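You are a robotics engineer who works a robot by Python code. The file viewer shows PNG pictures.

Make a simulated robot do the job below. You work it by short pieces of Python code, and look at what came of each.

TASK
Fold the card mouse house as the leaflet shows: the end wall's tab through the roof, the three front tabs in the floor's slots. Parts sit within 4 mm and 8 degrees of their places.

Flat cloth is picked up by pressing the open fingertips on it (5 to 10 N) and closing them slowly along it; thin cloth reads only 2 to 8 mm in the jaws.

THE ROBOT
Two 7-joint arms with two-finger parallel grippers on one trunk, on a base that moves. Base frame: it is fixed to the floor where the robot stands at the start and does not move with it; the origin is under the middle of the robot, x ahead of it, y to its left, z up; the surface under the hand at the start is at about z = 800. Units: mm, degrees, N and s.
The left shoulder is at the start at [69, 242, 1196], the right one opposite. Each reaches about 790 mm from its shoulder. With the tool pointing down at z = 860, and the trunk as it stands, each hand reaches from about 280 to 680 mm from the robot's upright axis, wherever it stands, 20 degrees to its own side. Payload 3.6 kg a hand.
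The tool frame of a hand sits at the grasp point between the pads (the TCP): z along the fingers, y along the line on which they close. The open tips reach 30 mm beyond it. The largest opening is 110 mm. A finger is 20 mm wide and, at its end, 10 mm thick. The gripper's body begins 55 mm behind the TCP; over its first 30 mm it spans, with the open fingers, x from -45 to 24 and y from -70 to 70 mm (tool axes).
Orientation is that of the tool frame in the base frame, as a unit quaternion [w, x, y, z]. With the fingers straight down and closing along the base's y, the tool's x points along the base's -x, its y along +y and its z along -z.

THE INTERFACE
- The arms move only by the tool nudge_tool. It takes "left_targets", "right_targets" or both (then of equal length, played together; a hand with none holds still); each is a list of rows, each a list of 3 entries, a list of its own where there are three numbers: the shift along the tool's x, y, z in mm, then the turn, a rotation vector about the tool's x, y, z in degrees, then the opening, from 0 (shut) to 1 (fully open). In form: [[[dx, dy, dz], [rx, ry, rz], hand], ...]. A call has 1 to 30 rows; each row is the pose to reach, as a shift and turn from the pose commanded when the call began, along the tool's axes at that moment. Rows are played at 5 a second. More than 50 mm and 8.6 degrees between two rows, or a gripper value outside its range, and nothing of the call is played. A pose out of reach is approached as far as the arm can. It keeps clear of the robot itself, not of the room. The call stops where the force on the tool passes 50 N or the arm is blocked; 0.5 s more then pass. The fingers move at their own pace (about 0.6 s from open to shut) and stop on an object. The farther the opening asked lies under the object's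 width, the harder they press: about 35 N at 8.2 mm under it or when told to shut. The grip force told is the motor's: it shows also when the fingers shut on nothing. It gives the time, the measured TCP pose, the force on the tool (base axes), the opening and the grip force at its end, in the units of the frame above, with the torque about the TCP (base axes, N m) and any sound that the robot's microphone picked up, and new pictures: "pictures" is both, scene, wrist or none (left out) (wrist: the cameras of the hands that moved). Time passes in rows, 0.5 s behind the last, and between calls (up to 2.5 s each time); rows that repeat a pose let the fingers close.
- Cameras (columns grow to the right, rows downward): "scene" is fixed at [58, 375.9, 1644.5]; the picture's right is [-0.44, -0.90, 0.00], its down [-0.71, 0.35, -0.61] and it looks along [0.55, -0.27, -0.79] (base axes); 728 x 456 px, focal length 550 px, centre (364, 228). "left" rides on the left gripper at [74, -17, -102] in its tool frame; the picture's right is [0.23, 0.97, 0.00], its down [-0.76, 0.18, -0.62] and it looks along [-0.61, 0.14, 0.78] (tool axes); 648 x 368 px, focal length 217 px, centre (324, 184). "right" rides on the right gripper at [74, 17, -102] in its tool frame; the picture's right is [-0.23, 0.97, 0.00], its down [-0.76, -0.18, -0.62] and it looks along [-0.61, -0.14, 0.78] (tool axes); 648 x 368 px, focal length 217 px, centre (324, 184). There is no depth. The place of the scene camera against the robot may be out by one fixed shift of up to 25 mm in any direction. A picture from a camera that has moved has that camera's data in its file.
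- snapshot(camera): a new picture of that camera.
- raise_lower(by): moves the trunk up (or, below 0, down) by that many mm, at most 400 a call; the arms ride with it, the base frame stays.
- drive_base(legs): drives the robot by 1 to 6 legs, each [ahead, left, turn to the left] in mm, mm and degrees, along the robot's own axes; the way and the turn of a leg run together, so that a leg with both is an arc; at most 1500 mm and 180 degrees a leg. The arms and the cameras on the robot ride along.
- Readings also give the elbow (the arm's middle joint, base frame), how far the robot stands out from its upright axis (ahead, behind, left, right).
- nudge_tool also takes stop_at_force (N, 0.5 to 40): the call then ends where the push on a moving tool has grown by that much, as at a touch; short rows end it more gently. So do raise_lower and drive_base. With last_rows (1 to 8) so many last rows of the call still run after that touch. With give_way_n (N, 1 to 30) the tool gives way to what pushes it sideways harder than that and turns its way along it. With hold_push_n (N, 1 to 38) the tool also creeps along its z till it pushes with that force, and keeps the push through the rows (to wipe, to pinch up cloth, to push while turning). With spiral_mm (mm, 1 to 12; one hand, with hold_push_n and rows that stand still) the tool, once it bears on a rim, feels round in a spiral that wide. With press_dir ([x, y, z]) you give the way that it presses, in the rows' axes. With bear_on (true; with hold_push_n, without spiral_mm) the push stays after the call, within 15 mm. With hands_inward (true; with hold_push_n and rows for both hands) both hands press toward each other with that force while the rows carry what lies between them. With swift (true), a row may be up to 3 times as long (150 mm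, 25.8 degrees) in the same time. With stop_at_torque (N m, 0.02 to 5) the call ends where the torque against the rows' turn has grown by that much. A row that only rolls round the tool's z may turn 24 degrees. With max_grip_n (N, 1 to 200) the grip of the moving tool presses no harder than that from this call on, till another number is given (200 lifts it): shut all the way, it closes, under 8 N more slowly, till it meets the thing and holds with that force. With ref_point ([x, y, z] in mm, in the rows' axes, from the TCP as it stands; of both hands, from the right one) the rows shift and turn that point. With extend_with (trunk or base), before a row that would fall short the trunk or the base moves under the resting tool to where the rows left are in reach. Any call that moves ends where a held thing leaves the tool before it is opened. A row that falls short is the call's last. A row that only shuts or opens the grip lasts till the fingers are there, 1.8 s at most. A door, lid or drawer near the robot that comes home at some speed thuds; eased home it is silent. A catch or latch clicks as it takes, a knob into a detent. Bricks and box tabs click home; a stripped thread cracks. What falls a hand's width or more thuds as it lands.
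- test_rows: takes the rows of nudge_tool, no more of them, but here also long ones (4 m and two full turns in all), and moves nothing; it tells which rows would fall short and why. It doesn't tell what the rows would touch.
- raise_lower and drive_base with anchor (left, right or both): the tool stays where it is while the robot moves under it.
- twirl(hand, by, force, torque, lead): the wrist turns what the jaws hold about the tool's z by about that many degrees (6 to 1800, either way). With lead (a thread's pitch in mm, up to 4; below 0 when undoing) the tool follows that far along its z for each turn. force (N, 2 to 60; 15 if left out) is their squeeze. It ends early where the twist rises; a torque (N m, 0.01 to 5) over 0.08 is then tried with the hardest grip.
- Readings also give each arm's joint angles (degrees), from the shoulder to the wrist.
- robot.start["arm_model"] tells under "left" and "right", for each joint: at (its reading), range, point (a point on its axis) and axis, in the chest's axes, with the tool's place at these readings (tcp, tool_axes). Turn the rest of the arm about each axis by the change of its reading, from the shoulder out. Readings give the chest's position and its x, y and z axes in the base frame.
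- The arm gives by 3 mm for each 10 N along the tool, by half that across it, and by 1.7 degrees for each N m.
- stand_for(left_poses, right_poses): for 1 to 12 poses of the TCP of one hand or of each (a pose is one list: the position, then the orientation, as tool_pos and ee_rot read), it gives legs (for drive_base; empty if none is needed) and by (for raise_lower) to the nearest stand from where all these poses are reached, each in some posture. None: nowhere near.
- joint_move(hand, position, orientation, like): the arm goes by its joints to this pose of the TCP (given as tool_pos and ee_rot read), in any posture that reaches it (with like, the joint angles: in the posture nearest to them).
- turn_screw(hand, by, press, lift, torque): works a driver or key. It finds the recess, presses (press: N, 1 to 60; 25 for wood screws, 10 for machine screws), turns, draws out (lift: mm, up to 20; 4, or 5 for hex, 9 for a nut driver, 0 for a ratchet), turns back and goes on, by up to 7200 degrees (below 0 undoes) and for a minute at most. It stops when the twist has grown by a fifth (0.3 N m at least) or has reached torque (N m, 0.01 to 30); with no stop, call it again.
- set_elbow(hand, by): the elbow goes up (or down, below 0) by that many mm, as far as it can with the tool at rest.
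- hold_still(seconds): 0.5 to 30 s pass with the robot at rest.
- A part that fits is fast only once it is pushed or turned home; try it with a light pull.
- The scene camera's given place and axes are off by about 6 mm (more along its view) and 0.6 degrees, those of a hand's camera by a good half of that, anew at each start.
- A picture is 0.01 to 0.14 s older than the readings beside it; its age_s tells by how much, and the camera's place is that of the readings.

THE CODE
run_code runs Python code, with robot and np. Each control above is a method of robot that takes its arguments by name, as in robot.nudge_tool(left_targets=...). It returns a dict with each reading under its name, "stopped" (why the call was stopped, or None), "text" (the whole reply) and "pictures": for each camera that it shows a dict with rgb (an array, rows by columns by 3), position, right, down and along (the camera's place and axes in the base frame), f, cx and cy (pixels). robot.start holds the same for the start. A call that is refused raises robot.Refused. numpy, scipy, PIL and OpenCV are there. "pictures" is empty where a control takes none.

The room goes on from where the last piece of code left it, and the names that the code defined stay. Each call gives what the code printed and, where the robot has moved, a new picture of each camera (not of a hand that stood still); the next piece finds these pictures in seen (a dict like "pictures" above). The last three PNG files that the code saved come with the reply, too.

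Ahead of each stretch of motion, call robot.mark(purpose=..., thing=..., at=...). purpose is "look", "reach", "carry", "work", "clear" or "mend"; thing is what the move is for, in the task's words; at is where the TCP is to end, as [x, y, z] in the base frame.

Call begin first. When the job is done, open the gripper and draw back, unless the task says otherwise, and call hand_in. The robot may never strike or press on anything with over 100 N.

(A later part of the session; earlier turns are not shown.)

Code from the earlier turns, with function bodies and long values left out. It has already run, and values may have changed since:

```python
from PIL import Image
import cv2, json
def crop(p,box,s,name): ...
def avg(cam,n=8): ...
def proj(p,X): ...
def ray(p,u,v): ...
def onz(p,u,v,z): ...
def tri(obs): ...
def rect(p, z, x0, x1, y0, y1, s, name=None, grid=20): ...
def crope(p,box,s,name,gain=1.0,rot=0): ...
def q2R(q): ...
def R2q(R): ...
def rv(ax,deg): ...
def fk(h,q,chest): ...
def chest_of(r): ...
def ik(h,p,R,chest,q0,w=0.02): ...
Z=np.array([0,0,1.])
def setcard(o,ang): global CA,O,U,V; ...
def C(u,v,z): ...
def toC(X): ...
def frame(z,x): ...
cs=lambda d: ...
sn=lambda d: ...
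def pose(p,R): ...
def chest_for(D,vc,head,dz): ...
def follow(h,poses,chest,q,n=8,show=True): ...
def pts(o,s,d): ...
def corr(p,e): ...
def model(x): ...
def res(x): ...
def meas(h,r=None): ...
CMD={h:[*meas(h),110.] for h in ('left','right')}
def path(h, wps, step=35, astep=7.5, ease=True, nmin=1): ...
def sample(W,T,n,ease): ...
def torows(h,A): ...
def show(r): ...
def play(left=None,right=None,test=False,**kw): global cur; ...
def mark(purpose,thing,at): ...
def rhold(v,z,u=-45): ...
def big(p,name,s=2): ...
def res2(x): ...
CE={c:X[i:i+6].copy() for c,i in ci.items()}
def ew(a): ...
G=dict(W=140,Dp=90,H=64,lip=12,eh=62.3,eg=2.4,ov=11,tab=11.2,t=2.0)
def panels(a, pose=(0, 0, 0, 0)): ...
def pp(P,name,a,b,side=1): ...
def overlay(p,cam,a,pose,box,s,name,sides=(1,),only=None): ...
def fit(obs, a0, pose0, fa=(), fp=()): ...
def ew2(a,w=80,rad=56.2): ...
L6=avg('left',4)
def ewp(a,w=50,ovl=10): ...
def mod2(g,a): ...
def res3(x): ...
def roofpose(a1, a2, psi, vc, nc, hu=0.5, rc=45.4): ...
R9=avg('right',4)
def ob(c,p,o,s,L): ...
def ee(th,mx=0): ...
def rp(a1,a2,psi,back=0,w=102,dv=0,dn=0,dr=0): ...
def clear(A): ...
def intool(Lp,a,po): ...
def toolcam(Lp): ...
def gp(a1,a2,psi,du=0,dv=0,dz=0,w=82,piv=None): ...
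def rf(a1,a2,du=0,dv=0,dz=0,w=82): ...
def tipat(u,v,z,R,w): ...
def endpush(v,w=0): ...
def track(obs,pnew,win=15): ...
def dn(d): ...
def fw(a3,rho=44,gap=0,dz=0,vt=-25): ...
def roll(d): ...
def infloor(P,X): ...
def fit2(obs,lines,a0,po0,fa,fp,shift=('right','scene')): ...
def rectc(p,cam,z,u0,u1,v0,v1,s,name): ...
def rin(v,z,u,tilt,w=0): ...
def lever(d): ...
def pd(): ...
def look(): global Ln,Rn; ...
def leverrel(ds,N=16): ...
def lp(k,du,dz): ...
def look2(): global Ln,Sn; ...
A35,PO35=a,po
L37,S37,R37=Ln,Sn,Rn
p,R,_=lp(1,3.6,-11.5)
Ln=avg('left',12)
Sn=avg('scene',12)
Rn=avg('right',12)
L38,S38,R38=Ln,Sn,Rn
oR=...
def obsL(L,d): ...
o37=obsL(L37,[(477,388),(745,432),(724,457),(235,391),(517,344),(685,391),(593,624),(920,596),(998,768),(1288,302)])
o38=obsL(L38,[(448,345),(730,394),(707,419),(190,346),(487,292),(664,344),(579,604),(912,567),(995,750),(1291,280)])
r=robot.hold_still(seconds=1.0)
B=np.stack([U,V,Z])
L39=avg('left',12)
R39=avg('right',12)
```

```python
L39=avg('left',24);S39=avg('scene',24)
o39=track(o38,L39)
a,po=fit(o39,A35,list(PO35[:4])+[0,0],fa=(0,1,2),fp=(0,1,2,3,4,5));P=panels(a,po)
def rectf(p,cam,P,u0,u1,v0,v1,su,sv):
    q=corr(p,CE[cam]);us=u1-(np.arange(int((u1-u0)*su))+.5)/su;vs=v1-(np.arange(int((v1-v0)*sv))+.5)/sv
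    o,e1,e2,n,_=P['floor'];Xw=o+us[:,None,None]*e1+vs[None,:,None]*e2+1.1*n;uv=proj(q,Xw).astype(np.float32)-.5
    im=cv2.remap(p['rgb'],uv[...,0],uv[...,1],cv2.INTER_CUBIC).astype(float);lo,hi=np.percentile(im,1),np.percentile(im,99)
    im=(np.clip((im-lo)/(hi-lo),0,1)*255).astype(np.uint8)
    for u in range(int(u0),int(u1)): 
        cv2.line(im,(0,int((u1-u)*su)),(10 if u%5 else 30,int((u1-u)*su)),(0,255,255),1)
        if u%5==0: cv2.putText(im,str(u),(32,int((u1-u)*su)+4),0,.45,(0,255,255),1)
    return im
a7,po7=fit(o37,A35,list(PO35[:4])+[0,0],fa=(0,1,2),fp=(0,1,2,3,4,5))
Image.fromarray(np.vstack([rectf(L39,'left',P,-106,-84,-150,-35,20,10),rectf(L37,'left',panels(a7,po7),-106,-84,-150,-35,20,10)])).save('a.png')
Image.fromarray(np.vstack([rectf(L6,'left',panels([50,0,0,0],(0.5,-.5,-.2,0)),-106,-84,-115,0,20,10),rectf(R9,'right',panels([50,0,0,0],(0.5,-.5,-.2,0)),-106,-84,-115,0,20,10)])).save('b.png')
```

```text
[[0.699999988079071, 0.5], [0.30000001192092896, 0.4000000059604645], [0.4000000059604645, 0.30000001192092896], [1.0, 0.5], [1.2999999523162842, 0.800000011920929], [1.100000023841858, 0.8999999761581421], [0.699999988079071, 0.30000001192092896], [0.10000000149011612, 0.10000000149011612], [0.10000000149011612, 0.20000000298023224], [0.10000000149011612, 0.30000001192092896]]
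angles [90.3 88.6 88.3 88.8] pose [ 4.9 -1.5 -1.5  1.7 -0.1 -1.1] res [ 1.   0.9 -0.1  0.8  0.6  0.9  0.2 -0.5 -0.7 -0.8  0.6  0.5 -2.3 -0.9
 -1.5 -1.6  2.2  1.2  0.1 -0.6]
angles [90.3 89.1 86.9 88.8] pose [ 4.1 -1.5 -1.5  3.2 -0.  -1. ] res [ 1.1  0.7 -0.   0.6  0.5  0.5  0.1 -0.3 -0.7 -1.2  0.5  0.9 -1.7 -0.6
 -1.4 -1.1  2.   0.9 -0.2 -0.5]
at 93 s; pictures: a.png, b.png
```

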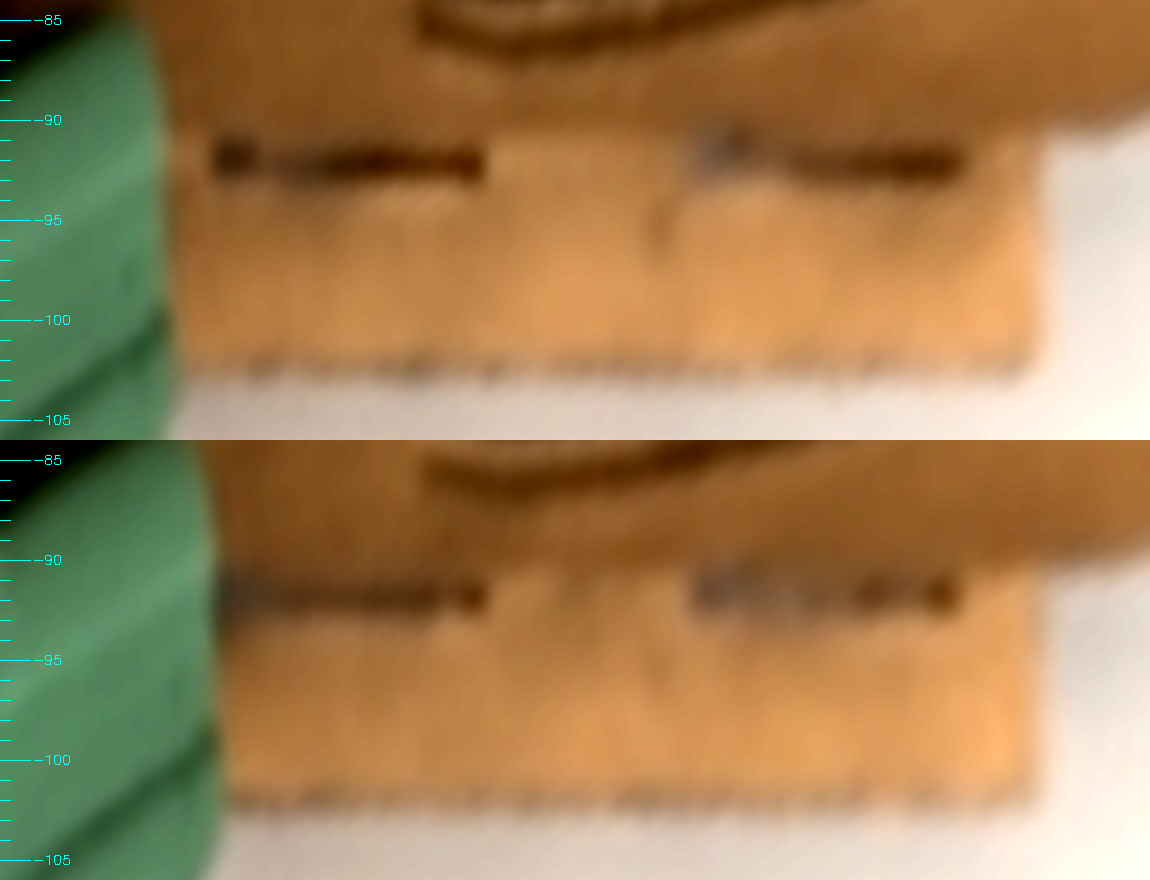

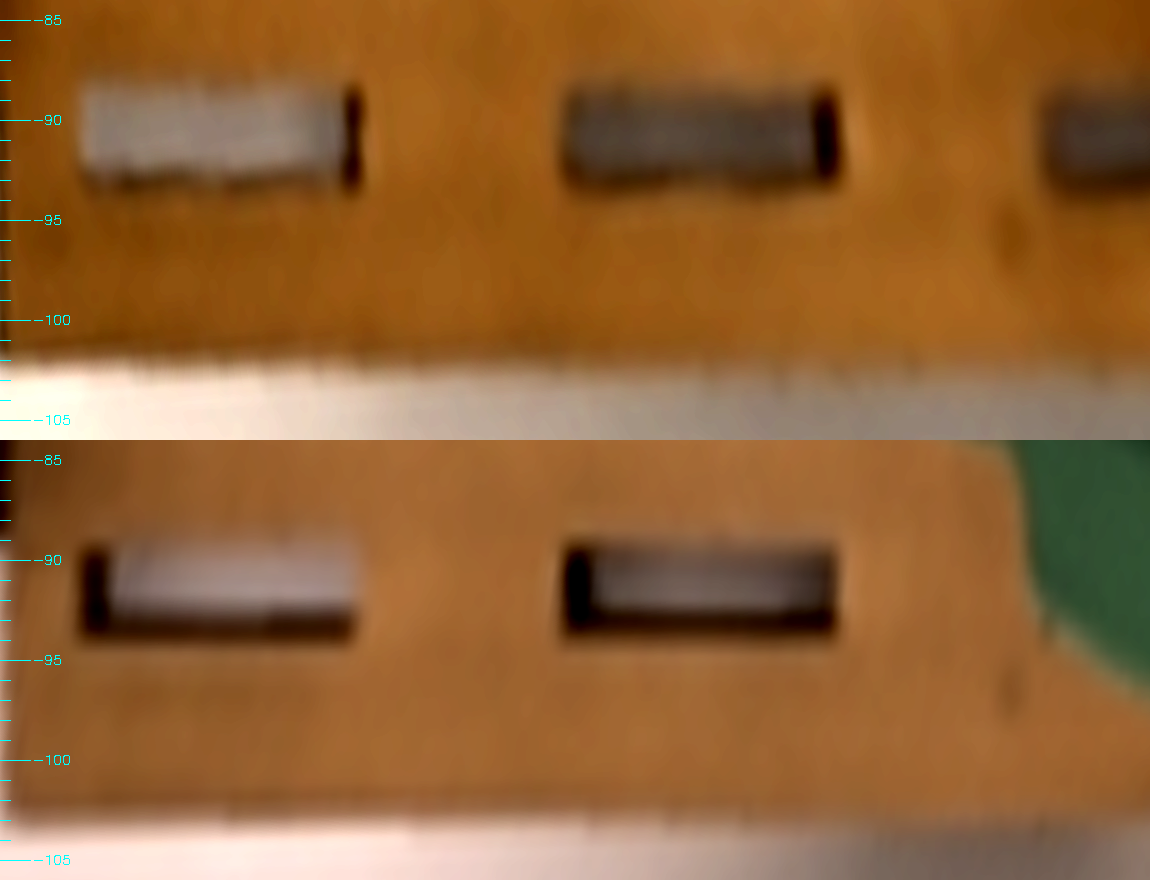

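```python
import inspect
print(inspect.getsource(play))
pL=avg('left',10);pR=avg('right',10);pS=avg('scene',6)
crope(pL,(0,0,648,368),2,'L.png',0.8);crope(pR,(0,0,648,368),2,'R.png',0.8)
q=corr(pS,CE['scene']);print(proj(q,C(-45,-70,30)))
c=proj(q,C(-45,-70,30)).astype(int);crope(pS,(c[0]-110,c[1]-80,c[0]+110,c[1]+100),5,'S.png')
print(G)
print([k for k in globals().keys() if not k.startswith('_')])
```

```text
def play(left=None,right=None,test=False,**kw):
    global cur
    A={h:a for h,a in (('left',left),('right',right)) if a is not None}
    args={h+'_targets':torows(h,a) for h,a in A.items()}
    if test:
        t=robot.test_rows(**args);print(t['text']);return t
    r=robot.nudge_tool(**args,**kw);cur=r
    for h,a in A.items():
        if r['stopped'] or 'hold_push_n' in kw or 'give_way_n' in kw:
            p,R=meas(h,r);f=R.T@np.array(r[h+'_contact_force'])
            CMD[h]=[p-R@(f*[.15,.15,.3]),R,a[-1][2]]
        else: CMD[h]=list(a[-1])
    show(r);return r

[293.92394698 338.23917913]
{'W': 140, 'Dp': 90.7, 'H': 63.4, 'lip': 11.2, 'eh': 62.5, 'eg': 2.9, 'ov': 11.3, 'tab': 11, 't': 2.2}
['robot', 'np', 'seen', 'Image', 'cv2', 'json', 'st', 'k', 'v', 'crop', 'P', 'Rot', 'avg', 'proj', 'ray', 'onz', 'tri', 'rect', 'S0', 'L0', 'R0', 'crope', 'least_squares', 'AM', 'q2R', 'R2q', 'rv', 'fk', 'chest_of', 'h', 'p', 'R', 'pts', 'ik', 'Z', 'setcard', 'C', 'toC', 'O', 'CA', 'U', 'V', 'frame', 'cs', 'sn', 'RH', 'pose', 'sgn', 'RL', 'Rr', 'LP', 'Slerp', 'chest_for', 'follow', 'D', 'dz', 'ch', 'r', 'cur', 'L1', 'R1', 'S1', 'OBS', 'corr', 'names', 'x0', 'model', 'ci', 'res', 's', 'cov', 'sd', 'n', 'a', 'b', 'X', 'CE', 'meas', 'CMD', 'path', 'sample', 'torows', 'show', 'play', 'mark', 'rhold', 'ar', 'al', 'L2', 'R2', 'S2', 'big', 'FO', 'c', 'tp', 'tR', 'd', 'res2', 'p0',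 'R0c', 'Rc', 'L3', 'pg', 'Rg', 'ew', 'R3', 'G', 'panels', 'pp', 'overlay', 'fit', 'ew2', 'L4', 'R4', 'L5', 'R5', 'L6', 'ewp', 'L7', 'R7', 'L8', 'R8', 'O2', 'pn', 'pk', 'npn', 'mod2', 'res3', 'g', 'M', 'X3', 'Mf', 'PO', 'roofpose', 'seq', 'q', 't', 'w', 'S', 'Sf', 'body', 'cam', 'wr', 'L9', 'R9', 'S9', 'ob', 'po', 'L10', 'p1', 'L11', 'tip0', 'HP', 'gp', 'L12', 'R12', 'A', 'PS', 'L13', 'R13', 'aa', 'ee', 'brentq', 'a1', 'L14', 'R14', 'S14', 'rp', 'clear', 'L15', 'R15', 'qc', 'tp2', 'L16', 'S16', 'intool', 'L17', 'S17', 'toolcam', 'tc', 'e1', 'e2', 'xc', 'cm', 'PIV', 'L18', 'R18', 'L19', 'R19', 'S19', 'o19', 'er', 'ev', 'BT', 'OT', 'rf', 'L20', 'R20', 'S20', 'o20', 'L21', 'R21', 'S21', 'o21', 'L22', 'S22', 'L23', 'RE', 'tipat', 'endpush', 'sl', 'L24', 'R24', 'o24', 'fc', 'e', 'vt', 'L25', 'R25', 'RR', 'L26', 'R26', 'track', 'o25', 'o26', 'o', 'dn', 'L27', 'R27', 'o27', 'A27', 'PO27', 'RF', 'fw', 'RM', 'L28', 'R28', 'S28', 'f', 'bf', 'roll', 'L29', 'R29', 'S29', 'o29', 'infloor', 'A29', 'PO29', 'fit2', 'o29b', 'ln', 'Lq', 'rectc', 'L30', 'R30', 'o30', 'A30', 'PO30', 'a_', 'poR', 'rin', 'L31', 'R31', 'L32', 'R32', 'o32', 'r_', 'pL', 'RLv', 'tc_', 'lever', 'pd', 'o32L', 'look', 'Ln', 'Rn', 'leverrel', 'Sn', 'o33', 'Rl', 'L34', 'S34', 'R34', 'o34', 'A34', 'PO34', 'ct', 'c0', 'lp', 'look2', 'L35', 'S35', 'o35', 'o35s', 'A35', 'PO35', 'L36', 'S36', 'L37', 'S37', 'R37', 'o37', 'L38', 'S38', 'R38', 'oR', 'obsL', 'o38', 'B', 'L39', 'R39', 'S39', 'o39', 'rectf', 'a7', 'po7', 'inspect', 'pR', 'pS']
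at 93 s; pictures: L.png, R.png, S.png
```

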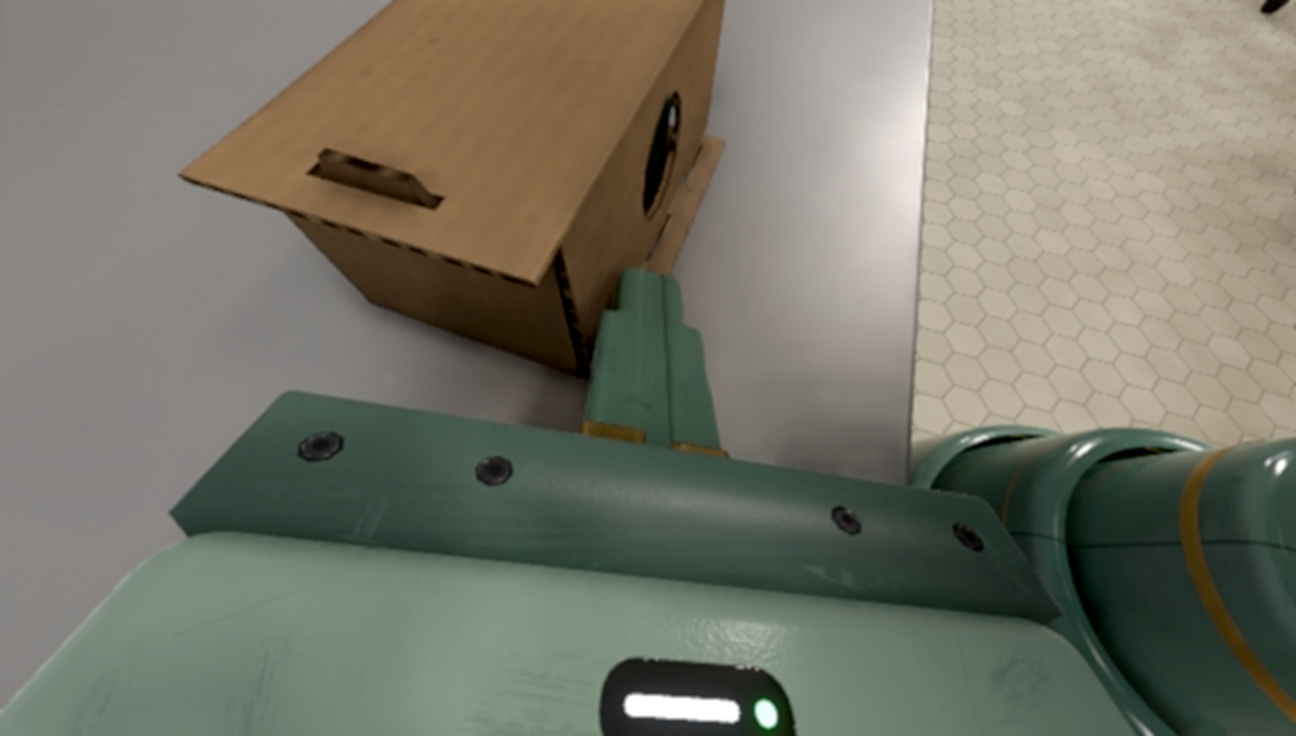

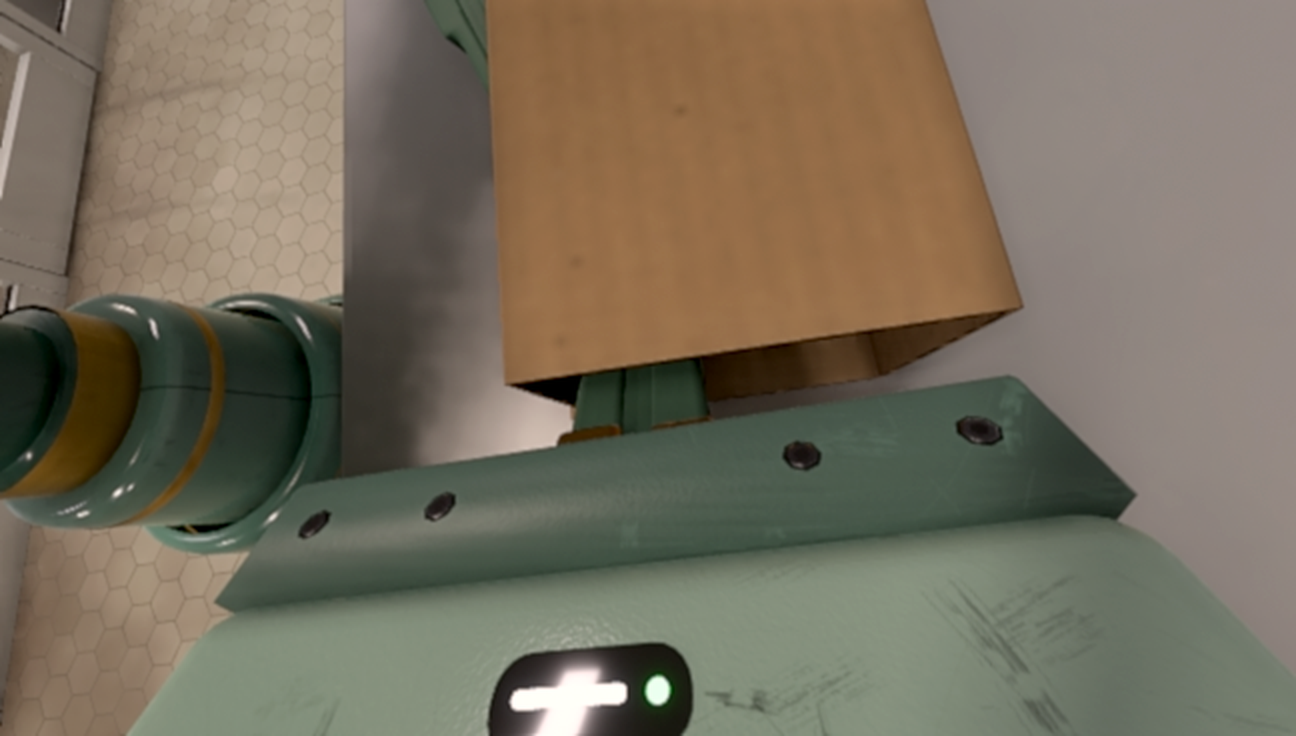

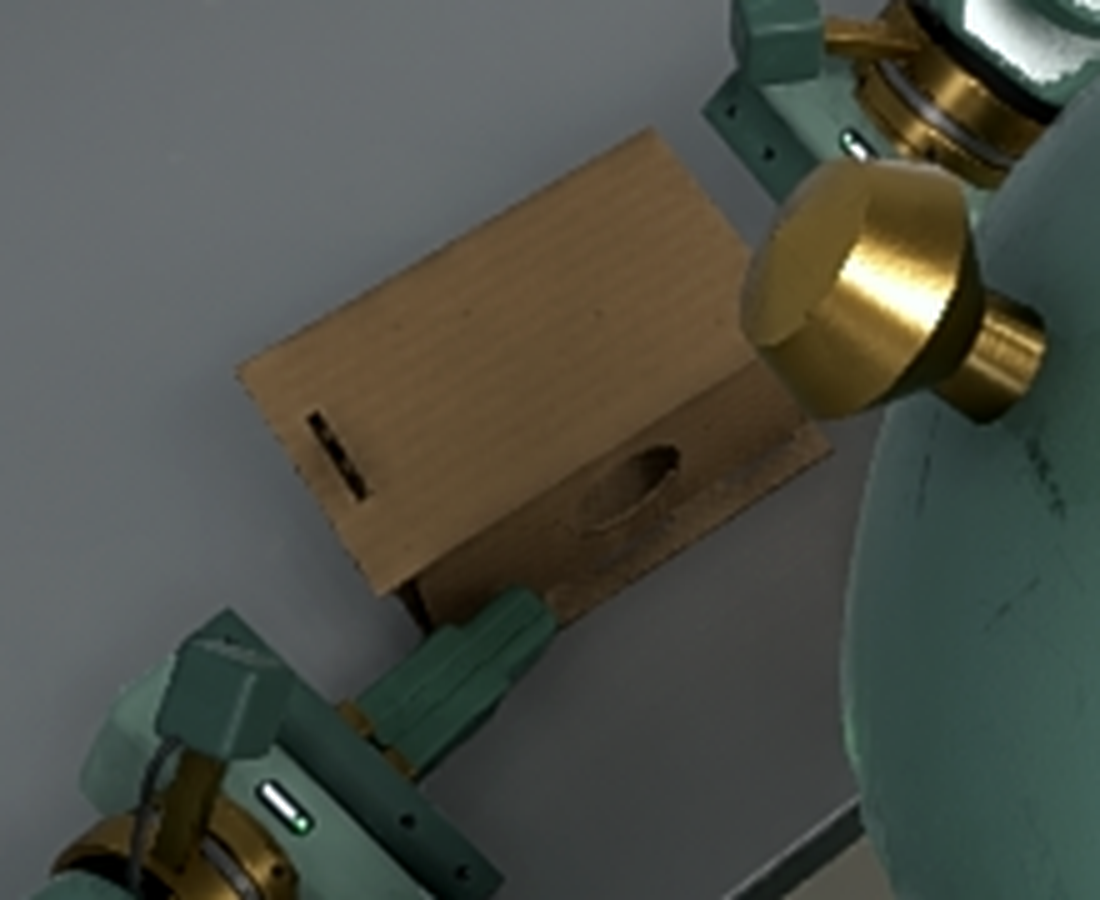

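```python
pL=avg('left',24);pS=avg('scene',24)
crope(pL,(300,50,380,150),10,'L.png',0.8)
crope(pS,(255,315,360,395),10,'S.png',0.7)
print(a7,po7)
print([(o[0],)+tuple(o[2:]) for o in o39])
```

```text
[np.float64(90.30433122163203), np.float64(89.09884863286013), np.float64(86.89471038723974), np.float64(88.83655267361613)] [np.float64(4.114829046461474), np.float64(-1.4788364633208817), np.float64(-1.5411873103902016), np.float64(3.214375997485272), np.float64(-0.03519298366409487), np.float64(-0.9732618489581838)]
[('left', 'roof', 28.6, 1.8, -1, 152.7417755126953, 86.71761322021484), ('left', 'roof', 62.4, -2.2, -1, 222.7593231201172, 98.8874740600586), ('left', 'roof', 62.4, 1.8, -1, 217.1510467529297, 105.06871795654297), ('left', 'roof', 0, 11.3, -1, 88.47552490234375, 87.00506591796875), ('left', 'end', 73.5, -34.35, 1, 163.05445861816406, 73.80862426757812), ('left', 'end', 73.5, -56.35, 1, 207.10939025878906, 86.856201171875), ('left', 'floor', 0, 0, -1, 185.4215545654297, 151.2548370361328), ('left', 'roof', 90.7, 11.3, -1, 268.1376037597656, 141.8728790283203), ('left', 'floor', -87.8, 0, -1, 288.8455505371094, 187.6833038330078), ('left', 'floor', -101.9, -140, 1, 362.8304443359375, 70.25533294677734)]
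at 93 s; pictures: L.png, S.png
```

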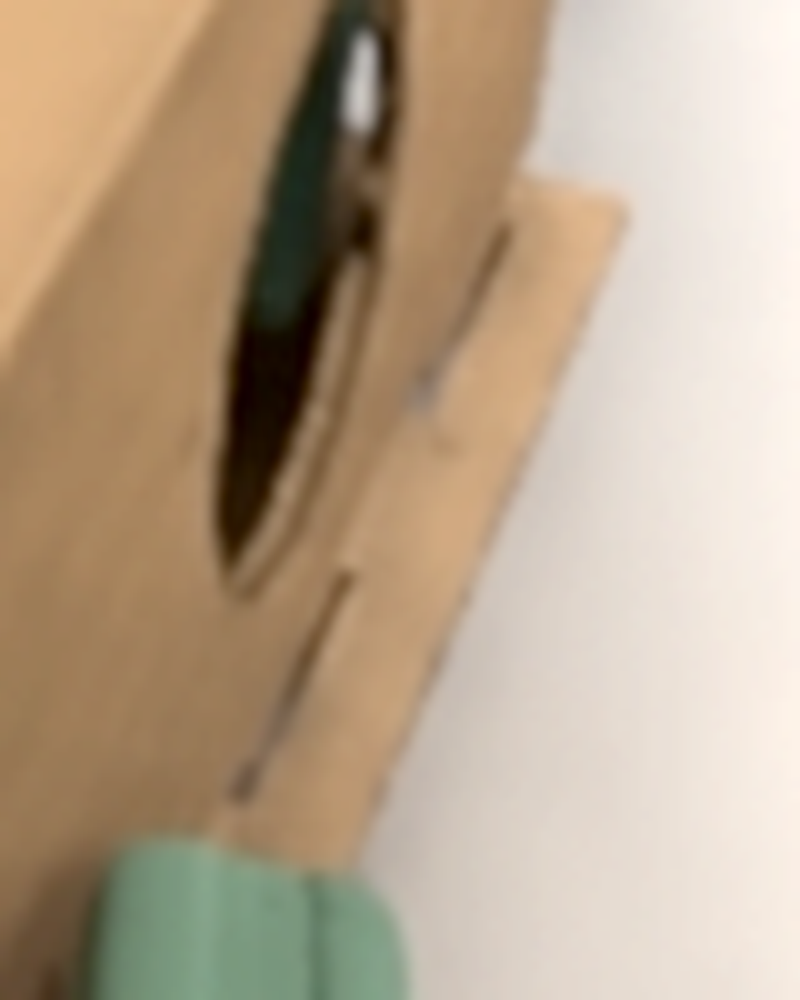

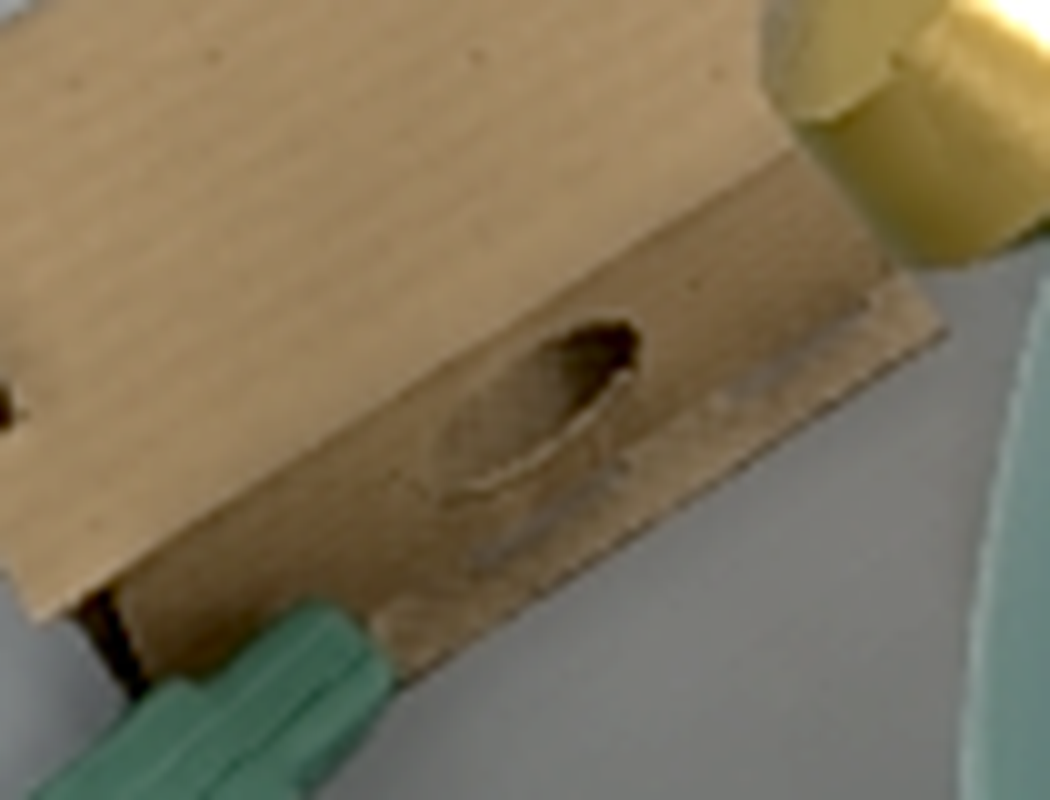

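```python
clear([lp(1,3.6,-11.5),lp(1,2.2,-13)])
L40=pL;R40=avg('right',12);S40=pS
mark('mend','front tabs into the floor\'s slots',lp(1,2.2,-13)[0])
r=play(left=[lp(1,2.9,-11.6),lp(1,2.3,-11.9),lp(1,2.2,-12.5),lp(1,2.2,-13)])
L41=avg('left',24);S41=avg('scene',12);R41=avg('right',12)
crope(L41,(300,50,380,150),10,'L.png',0.8)
o40=[(o[0],L40)+tuple(o[2:]) for o in o39]
o41=track(o40,L41)
oR=[('right',R40,'roof',90.7,-140,-1,252.7,192),('right',R40,'roof',0,-140,-1,511,153),('right',R40,'floor',0,-140,1,441,187)]
_=track(oR,R41)
crope(L41,(40,0,380,240),4,'b.png',gain=.6)
```

```text
tip [-96. -28.  21.] tipminz 9.9 body minz 4 minv 19 cam [-122.   60.  154.] wrist [-157.  162.  114.]
tip [-98. -28.  19.] tipminz 8.4 body minz 3 minv 19 cam [-123.   60.  153.] wrist [-158.  162.  112.]
t 94.2 stopped: None
  left tcp [-106.4   -0.4   32. ] tip [-98.2 -26.3  19.4] err [-0.3  1.9  0.2] [-0.3  0.1  0.1] F [-1.6  1.2  1.2] M [-0.04  0.01 -0.04] w 0.2 25.5 q [  59.   50. -100.  110.  -62.   -2.  -79.]
  right tcp [ -66.  -124.5   29.4] tip [ -66.2 -101.2   10.5] err [-0.1 -0.9  2.7] [ 0.1 -0.  -0.1] F [ 0.7  0.1 13. ] M [0.23 0.05 0.02] w 0.3 24.5 q [ 67.  41. -95.  96. 121. -36. 126.]
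  > left joints allow a turn about the tool's z of: [140.0, -360.0]
[[-5.099999904632568, -1.7999999523162842], [-4.699999809265137, -2.0], [-4.900000095367432, -1.899999976158142], [-5.199999809265137, -1.7000000476837158], [-5.300000190734863, -2.0999999046325684], [-5.0, -2.200000047683716], [-3.0, -0.800000011920929], [-5.0, -2.0], [-2.299999952316284, -0.800000011920929], [-1.100000023841858, -0.699999988079071]]
[[-0.10000000149011612, -0.0], [-0.10000000149011612, -0.20000000298023224], [-0.10000000149011612, -0.10000000149011612]]
at 94 s; pictures: scene, L.png, b.png
```

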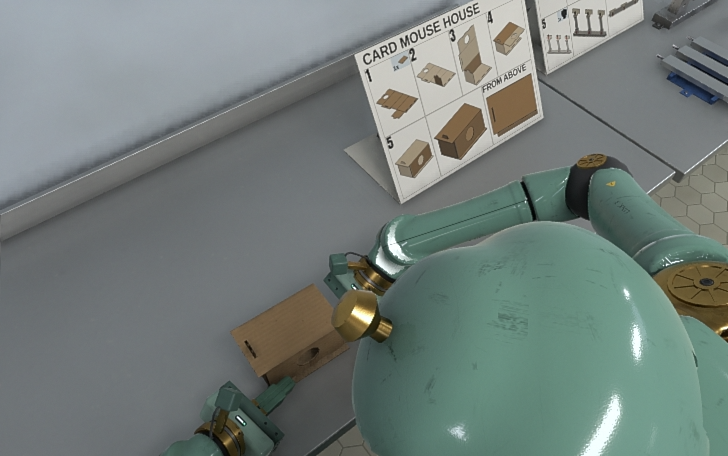

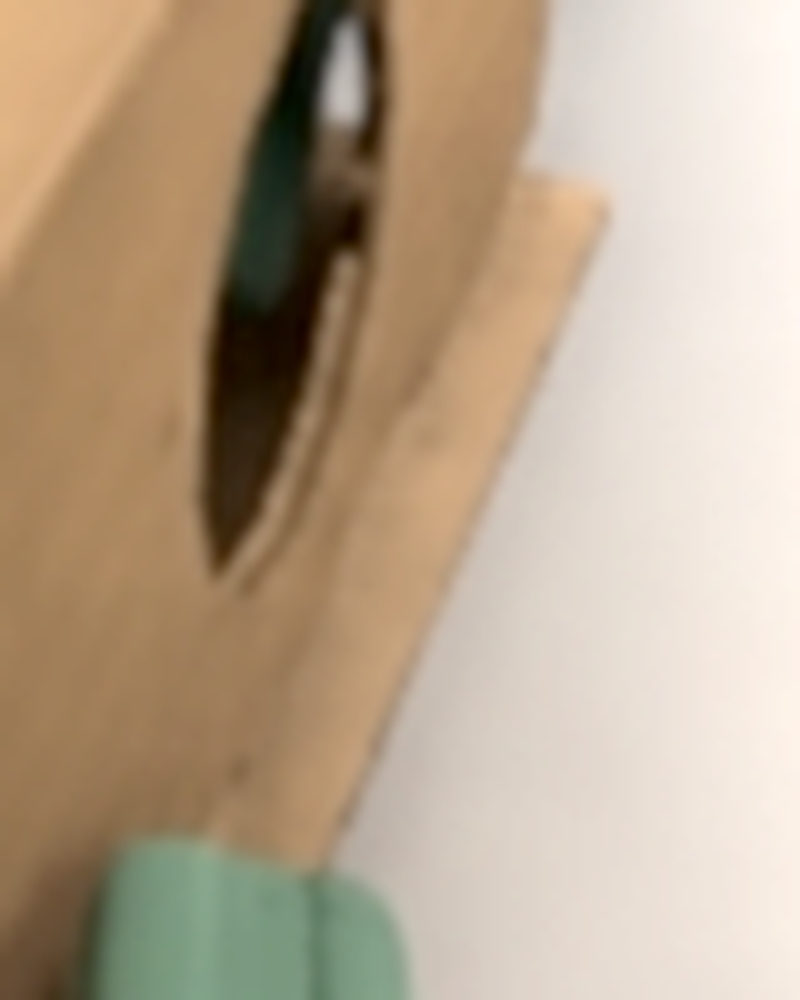

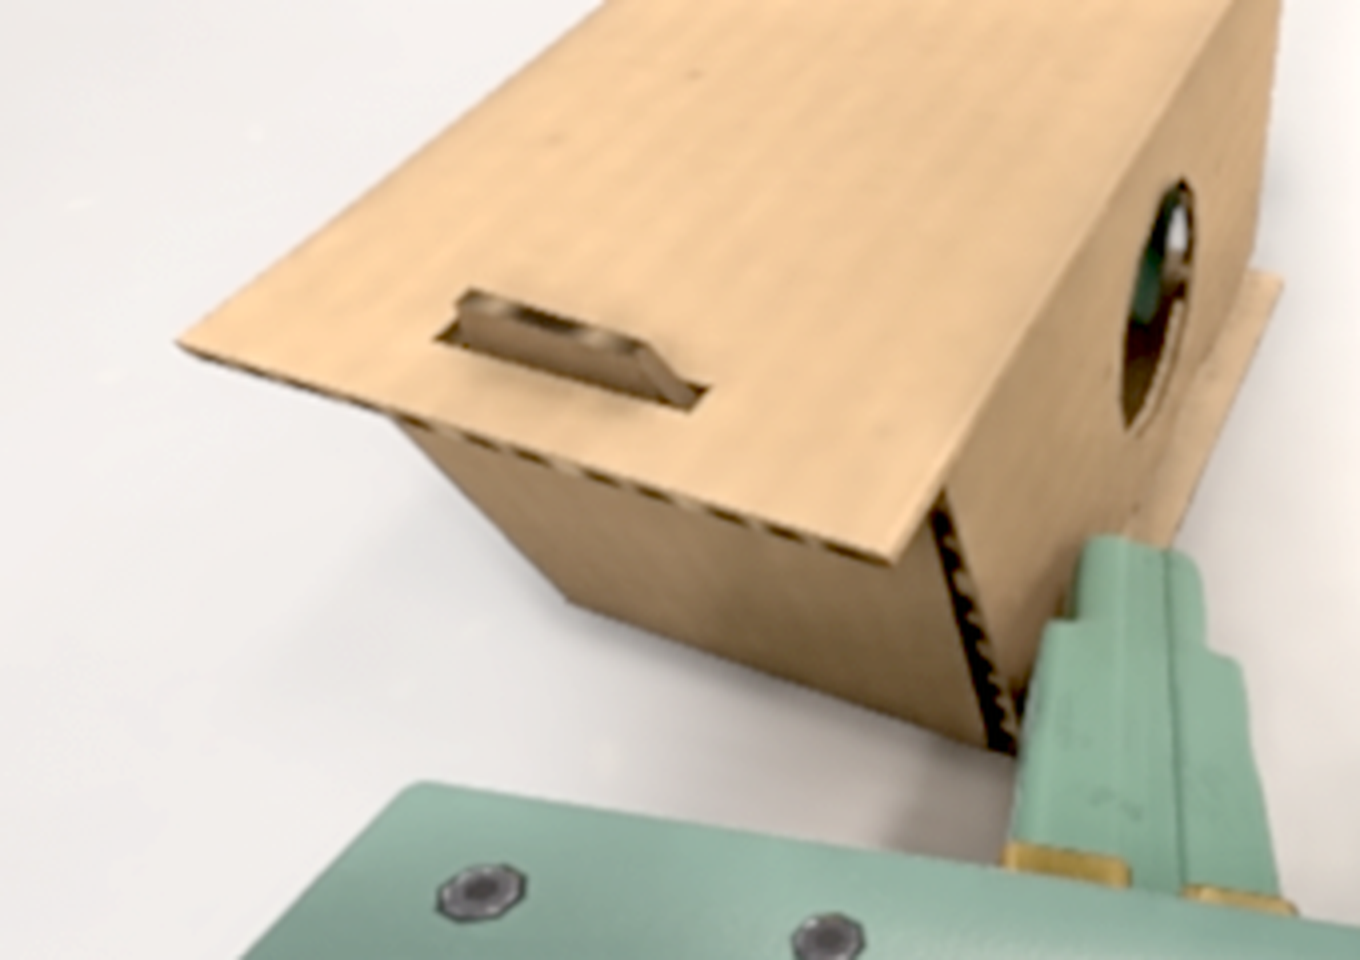

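```python
Bm=np.stack([U,V,Z])
def Rleft(zu,pitch,xu):
    z=zu*U+np.sqrt(1-zu**2)*(-cs(pitch)*V-sn(pitch)*Z)
    x0_=-sn(pitch)*V+cs(pitch)*Z; y0=np.cross(z,x0_)
    s_=xu/(y0@U); x=np.sqrt(1-s_**2)*x0_+s_*y0
    return np.stack([x,np.cross(z,x),z],1)
print((Bm@CMD['left'][1]).round(3),toC(CMD['left'][0]+30*CMD['left'][1][:,2]))
RL2=Rleft(0.274,35,0.06);print((Bm@RL2).round(3))
t0=toC(CMD['left'][0]+30*CMD['left'][1][:,2])
tg=tipat(t0[0]+0.7,t0[1]+1,13.2,RL2,0)
A=path('left',[tg],nmin=5);clear(A)
play(left=A,test=True)
```

```text
[[-0.064 -0.96   0.274]
 [-0.456 -0.217 -0.863]
 [ 0.888 -0.18  -0.424]] [-97.88448142 -28.16679781  19.1230863 ]
[[ 0.06  -0.96   0.274]
 [-0.558 -0.26  -0.788]
 [ 0.827 -0.106 -0.552]]
tip [-98. -28.  18.] tipminz 7.7 body minz 4 minv 18 cam [-122.   58.  154.] wrist [-158.  160.  116.]
tip [-98. -28.  17.] tipminz 6.6 body minz 8 minv 15 cam [-119.   54.  155.] wrist [-158.  156.  121.]
tip [-97. -28.  15.] tipminz 5.5 body minz 11 minv 12 cam [-117.   50.  157.] wrist [-158.  152.  127.]
tip [-97. -27.  14.] tipminz 4.4 body minz 14 minv 10 cam [-114.   45.  158.] wrist [-158.  148.  132.]
tip [-97. -27.  13.] tipminz 3.9 body minz 15 minv 8 cam [-113.   43.  159.] wrist [-157.  146.  135.]
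every row is in reach
at 94 s; pictures: scene
```

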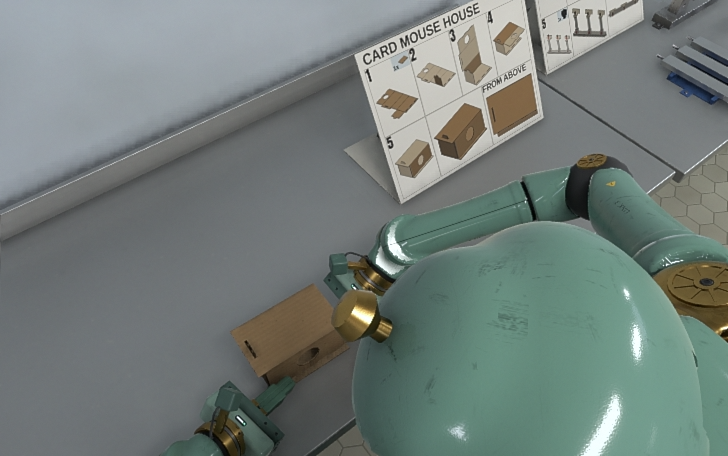

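```python
mark('work','front wall, tabs over the floor\'s slots',tg[0])
r=play(left=A)
L42=avg('left',24);S42=avg('scene',12);R42=avg('right',12)
crope(L42,(290,30,390,150),8,'L.png',0.8)
_=track(oR,R42)
crope(L42,(40,0,380,240),4,'b.png',gain=.6)
```

```text
t 95.5 stopped: None
  left tcp [-106.    -2.1   28.6] tip [-97.7 -25.9  12.2] err [-0.6  1.4 -1.1] [-0.4 -0.2 -0. ] F [-1.3  1.4  0.3] M [-0.06 -0.01 -0.06] w 0.2 25.8 q [  82.   42. -127.  114.  -36.  -17.  -78.]
  right tcp [ -65.5 -124.5   29.4] tip [ -65.7 -101.2   10.5] err [ 0.4 -0.9  2.7] [ 0.1 -0.  -0.1] F [ 0.2 -0.4 14.5] M [0.28 0.02 0.03] w 0.3 24.5 q [ 67.  41. -95.  96. 121. -36. 126.]
  > left joints allow a turn about the tool's z of: [130.0, -360.0]
[[-0.8999999761581421, 0.0], [-1.5, -0.10000000149011612], [-0.800000011920929, 0.10000000149011612]]
at 95 s; pictures: scene, left, L.png, b.png
```

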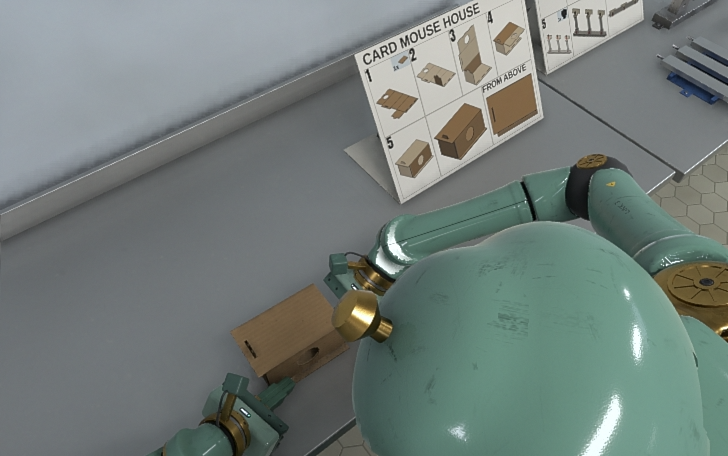

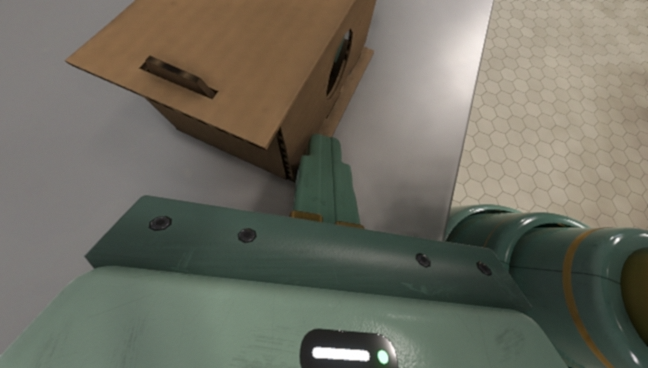

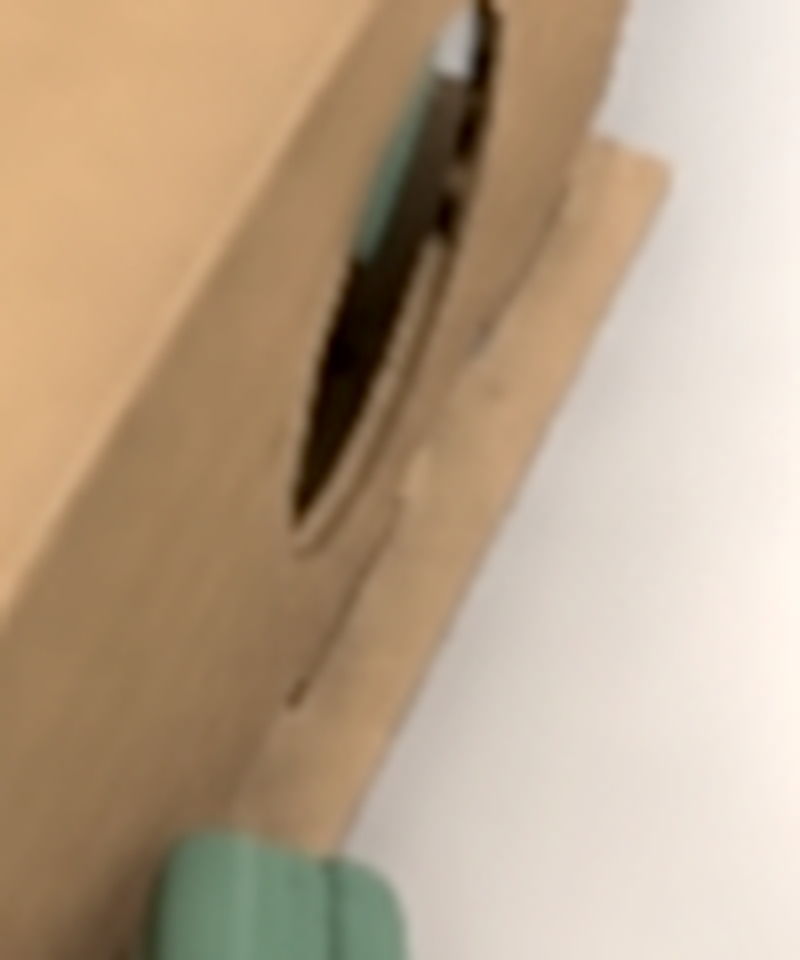

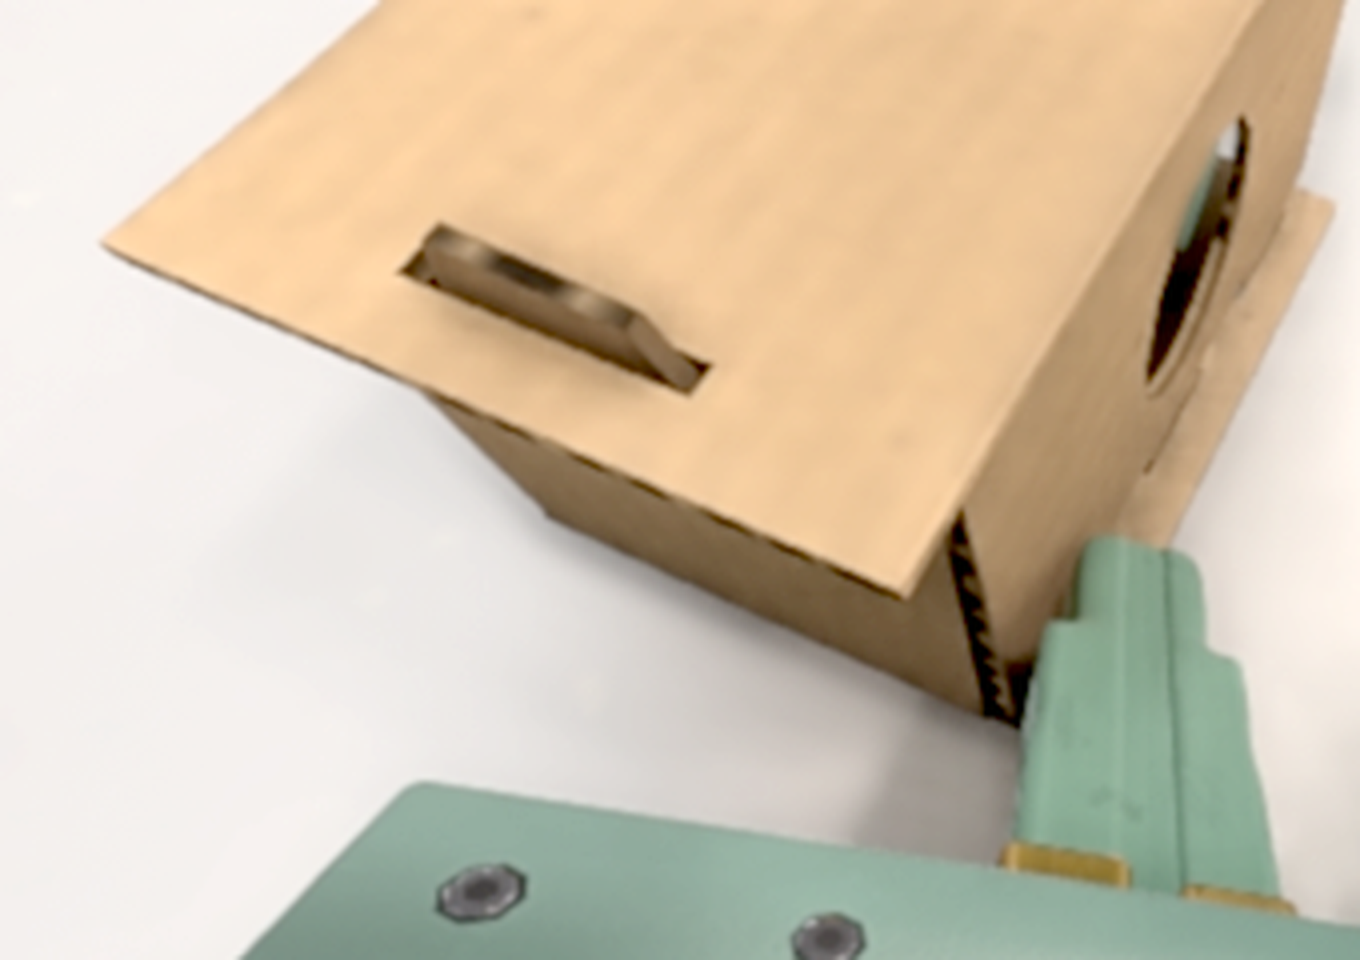

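```python
mark('work','floor lip, hold it down',CMD['left'][0]-3*Z)
r=play(left=[tuple(CMD['left'])]*3,hold_push_n=9,press_dir=[float(x) for x in CMD['left'][1].T@(-Z)],bear_on=True)
L43=avg('left',24);S43=avg('scene',12);R43=avg('right',12)
crope(L43,(290,30,390,150),8,'L.png',0.8)
_=track(oR,R43)
crope(S43,(255,325,360,405),10,'c.png',gain=.8)
```

```text
t 96.2 stopped: None
  left tcp [-105.5   -2.4   27.4] tip [-97.1 -26.3  11.2] err [-0.4  0.8  1.5] [0. 0. 0.] F [-1.5  1.1  7. ] M [-0.15 -0.04 -0.05] w 0.2 25.1 q [  82.   42. -127.  113.  -38.  -17.  -78.]
  right tcp [ -65.7 -124.6   29.4] tip [ -65.9 -101.3   10.5] err [ 0.2 -1.   2.7] [ 0.1 -0.1  0. ] F [-0.2 -0.7 13.5] M [ 0.28 -0.02 -0.03] w 0.3 24.1 q [ 67.  41. -95.  96. 121. -36. 126.]
  > left_mean force: [-1.61, 0.64, 3.31]
  > right_mean force: [0.22, 0.15, 14.68]
  > left joints allow a turn about the tool's z of: [130.0, -360.0]
[[-0.10000000149011612, 0.10000000149011612], [-1.2000000476837158, -0.20000000298023224], [-0.800000011920929, -0.0]]
at 96 s; pictures: scene, L.png, c.png
```

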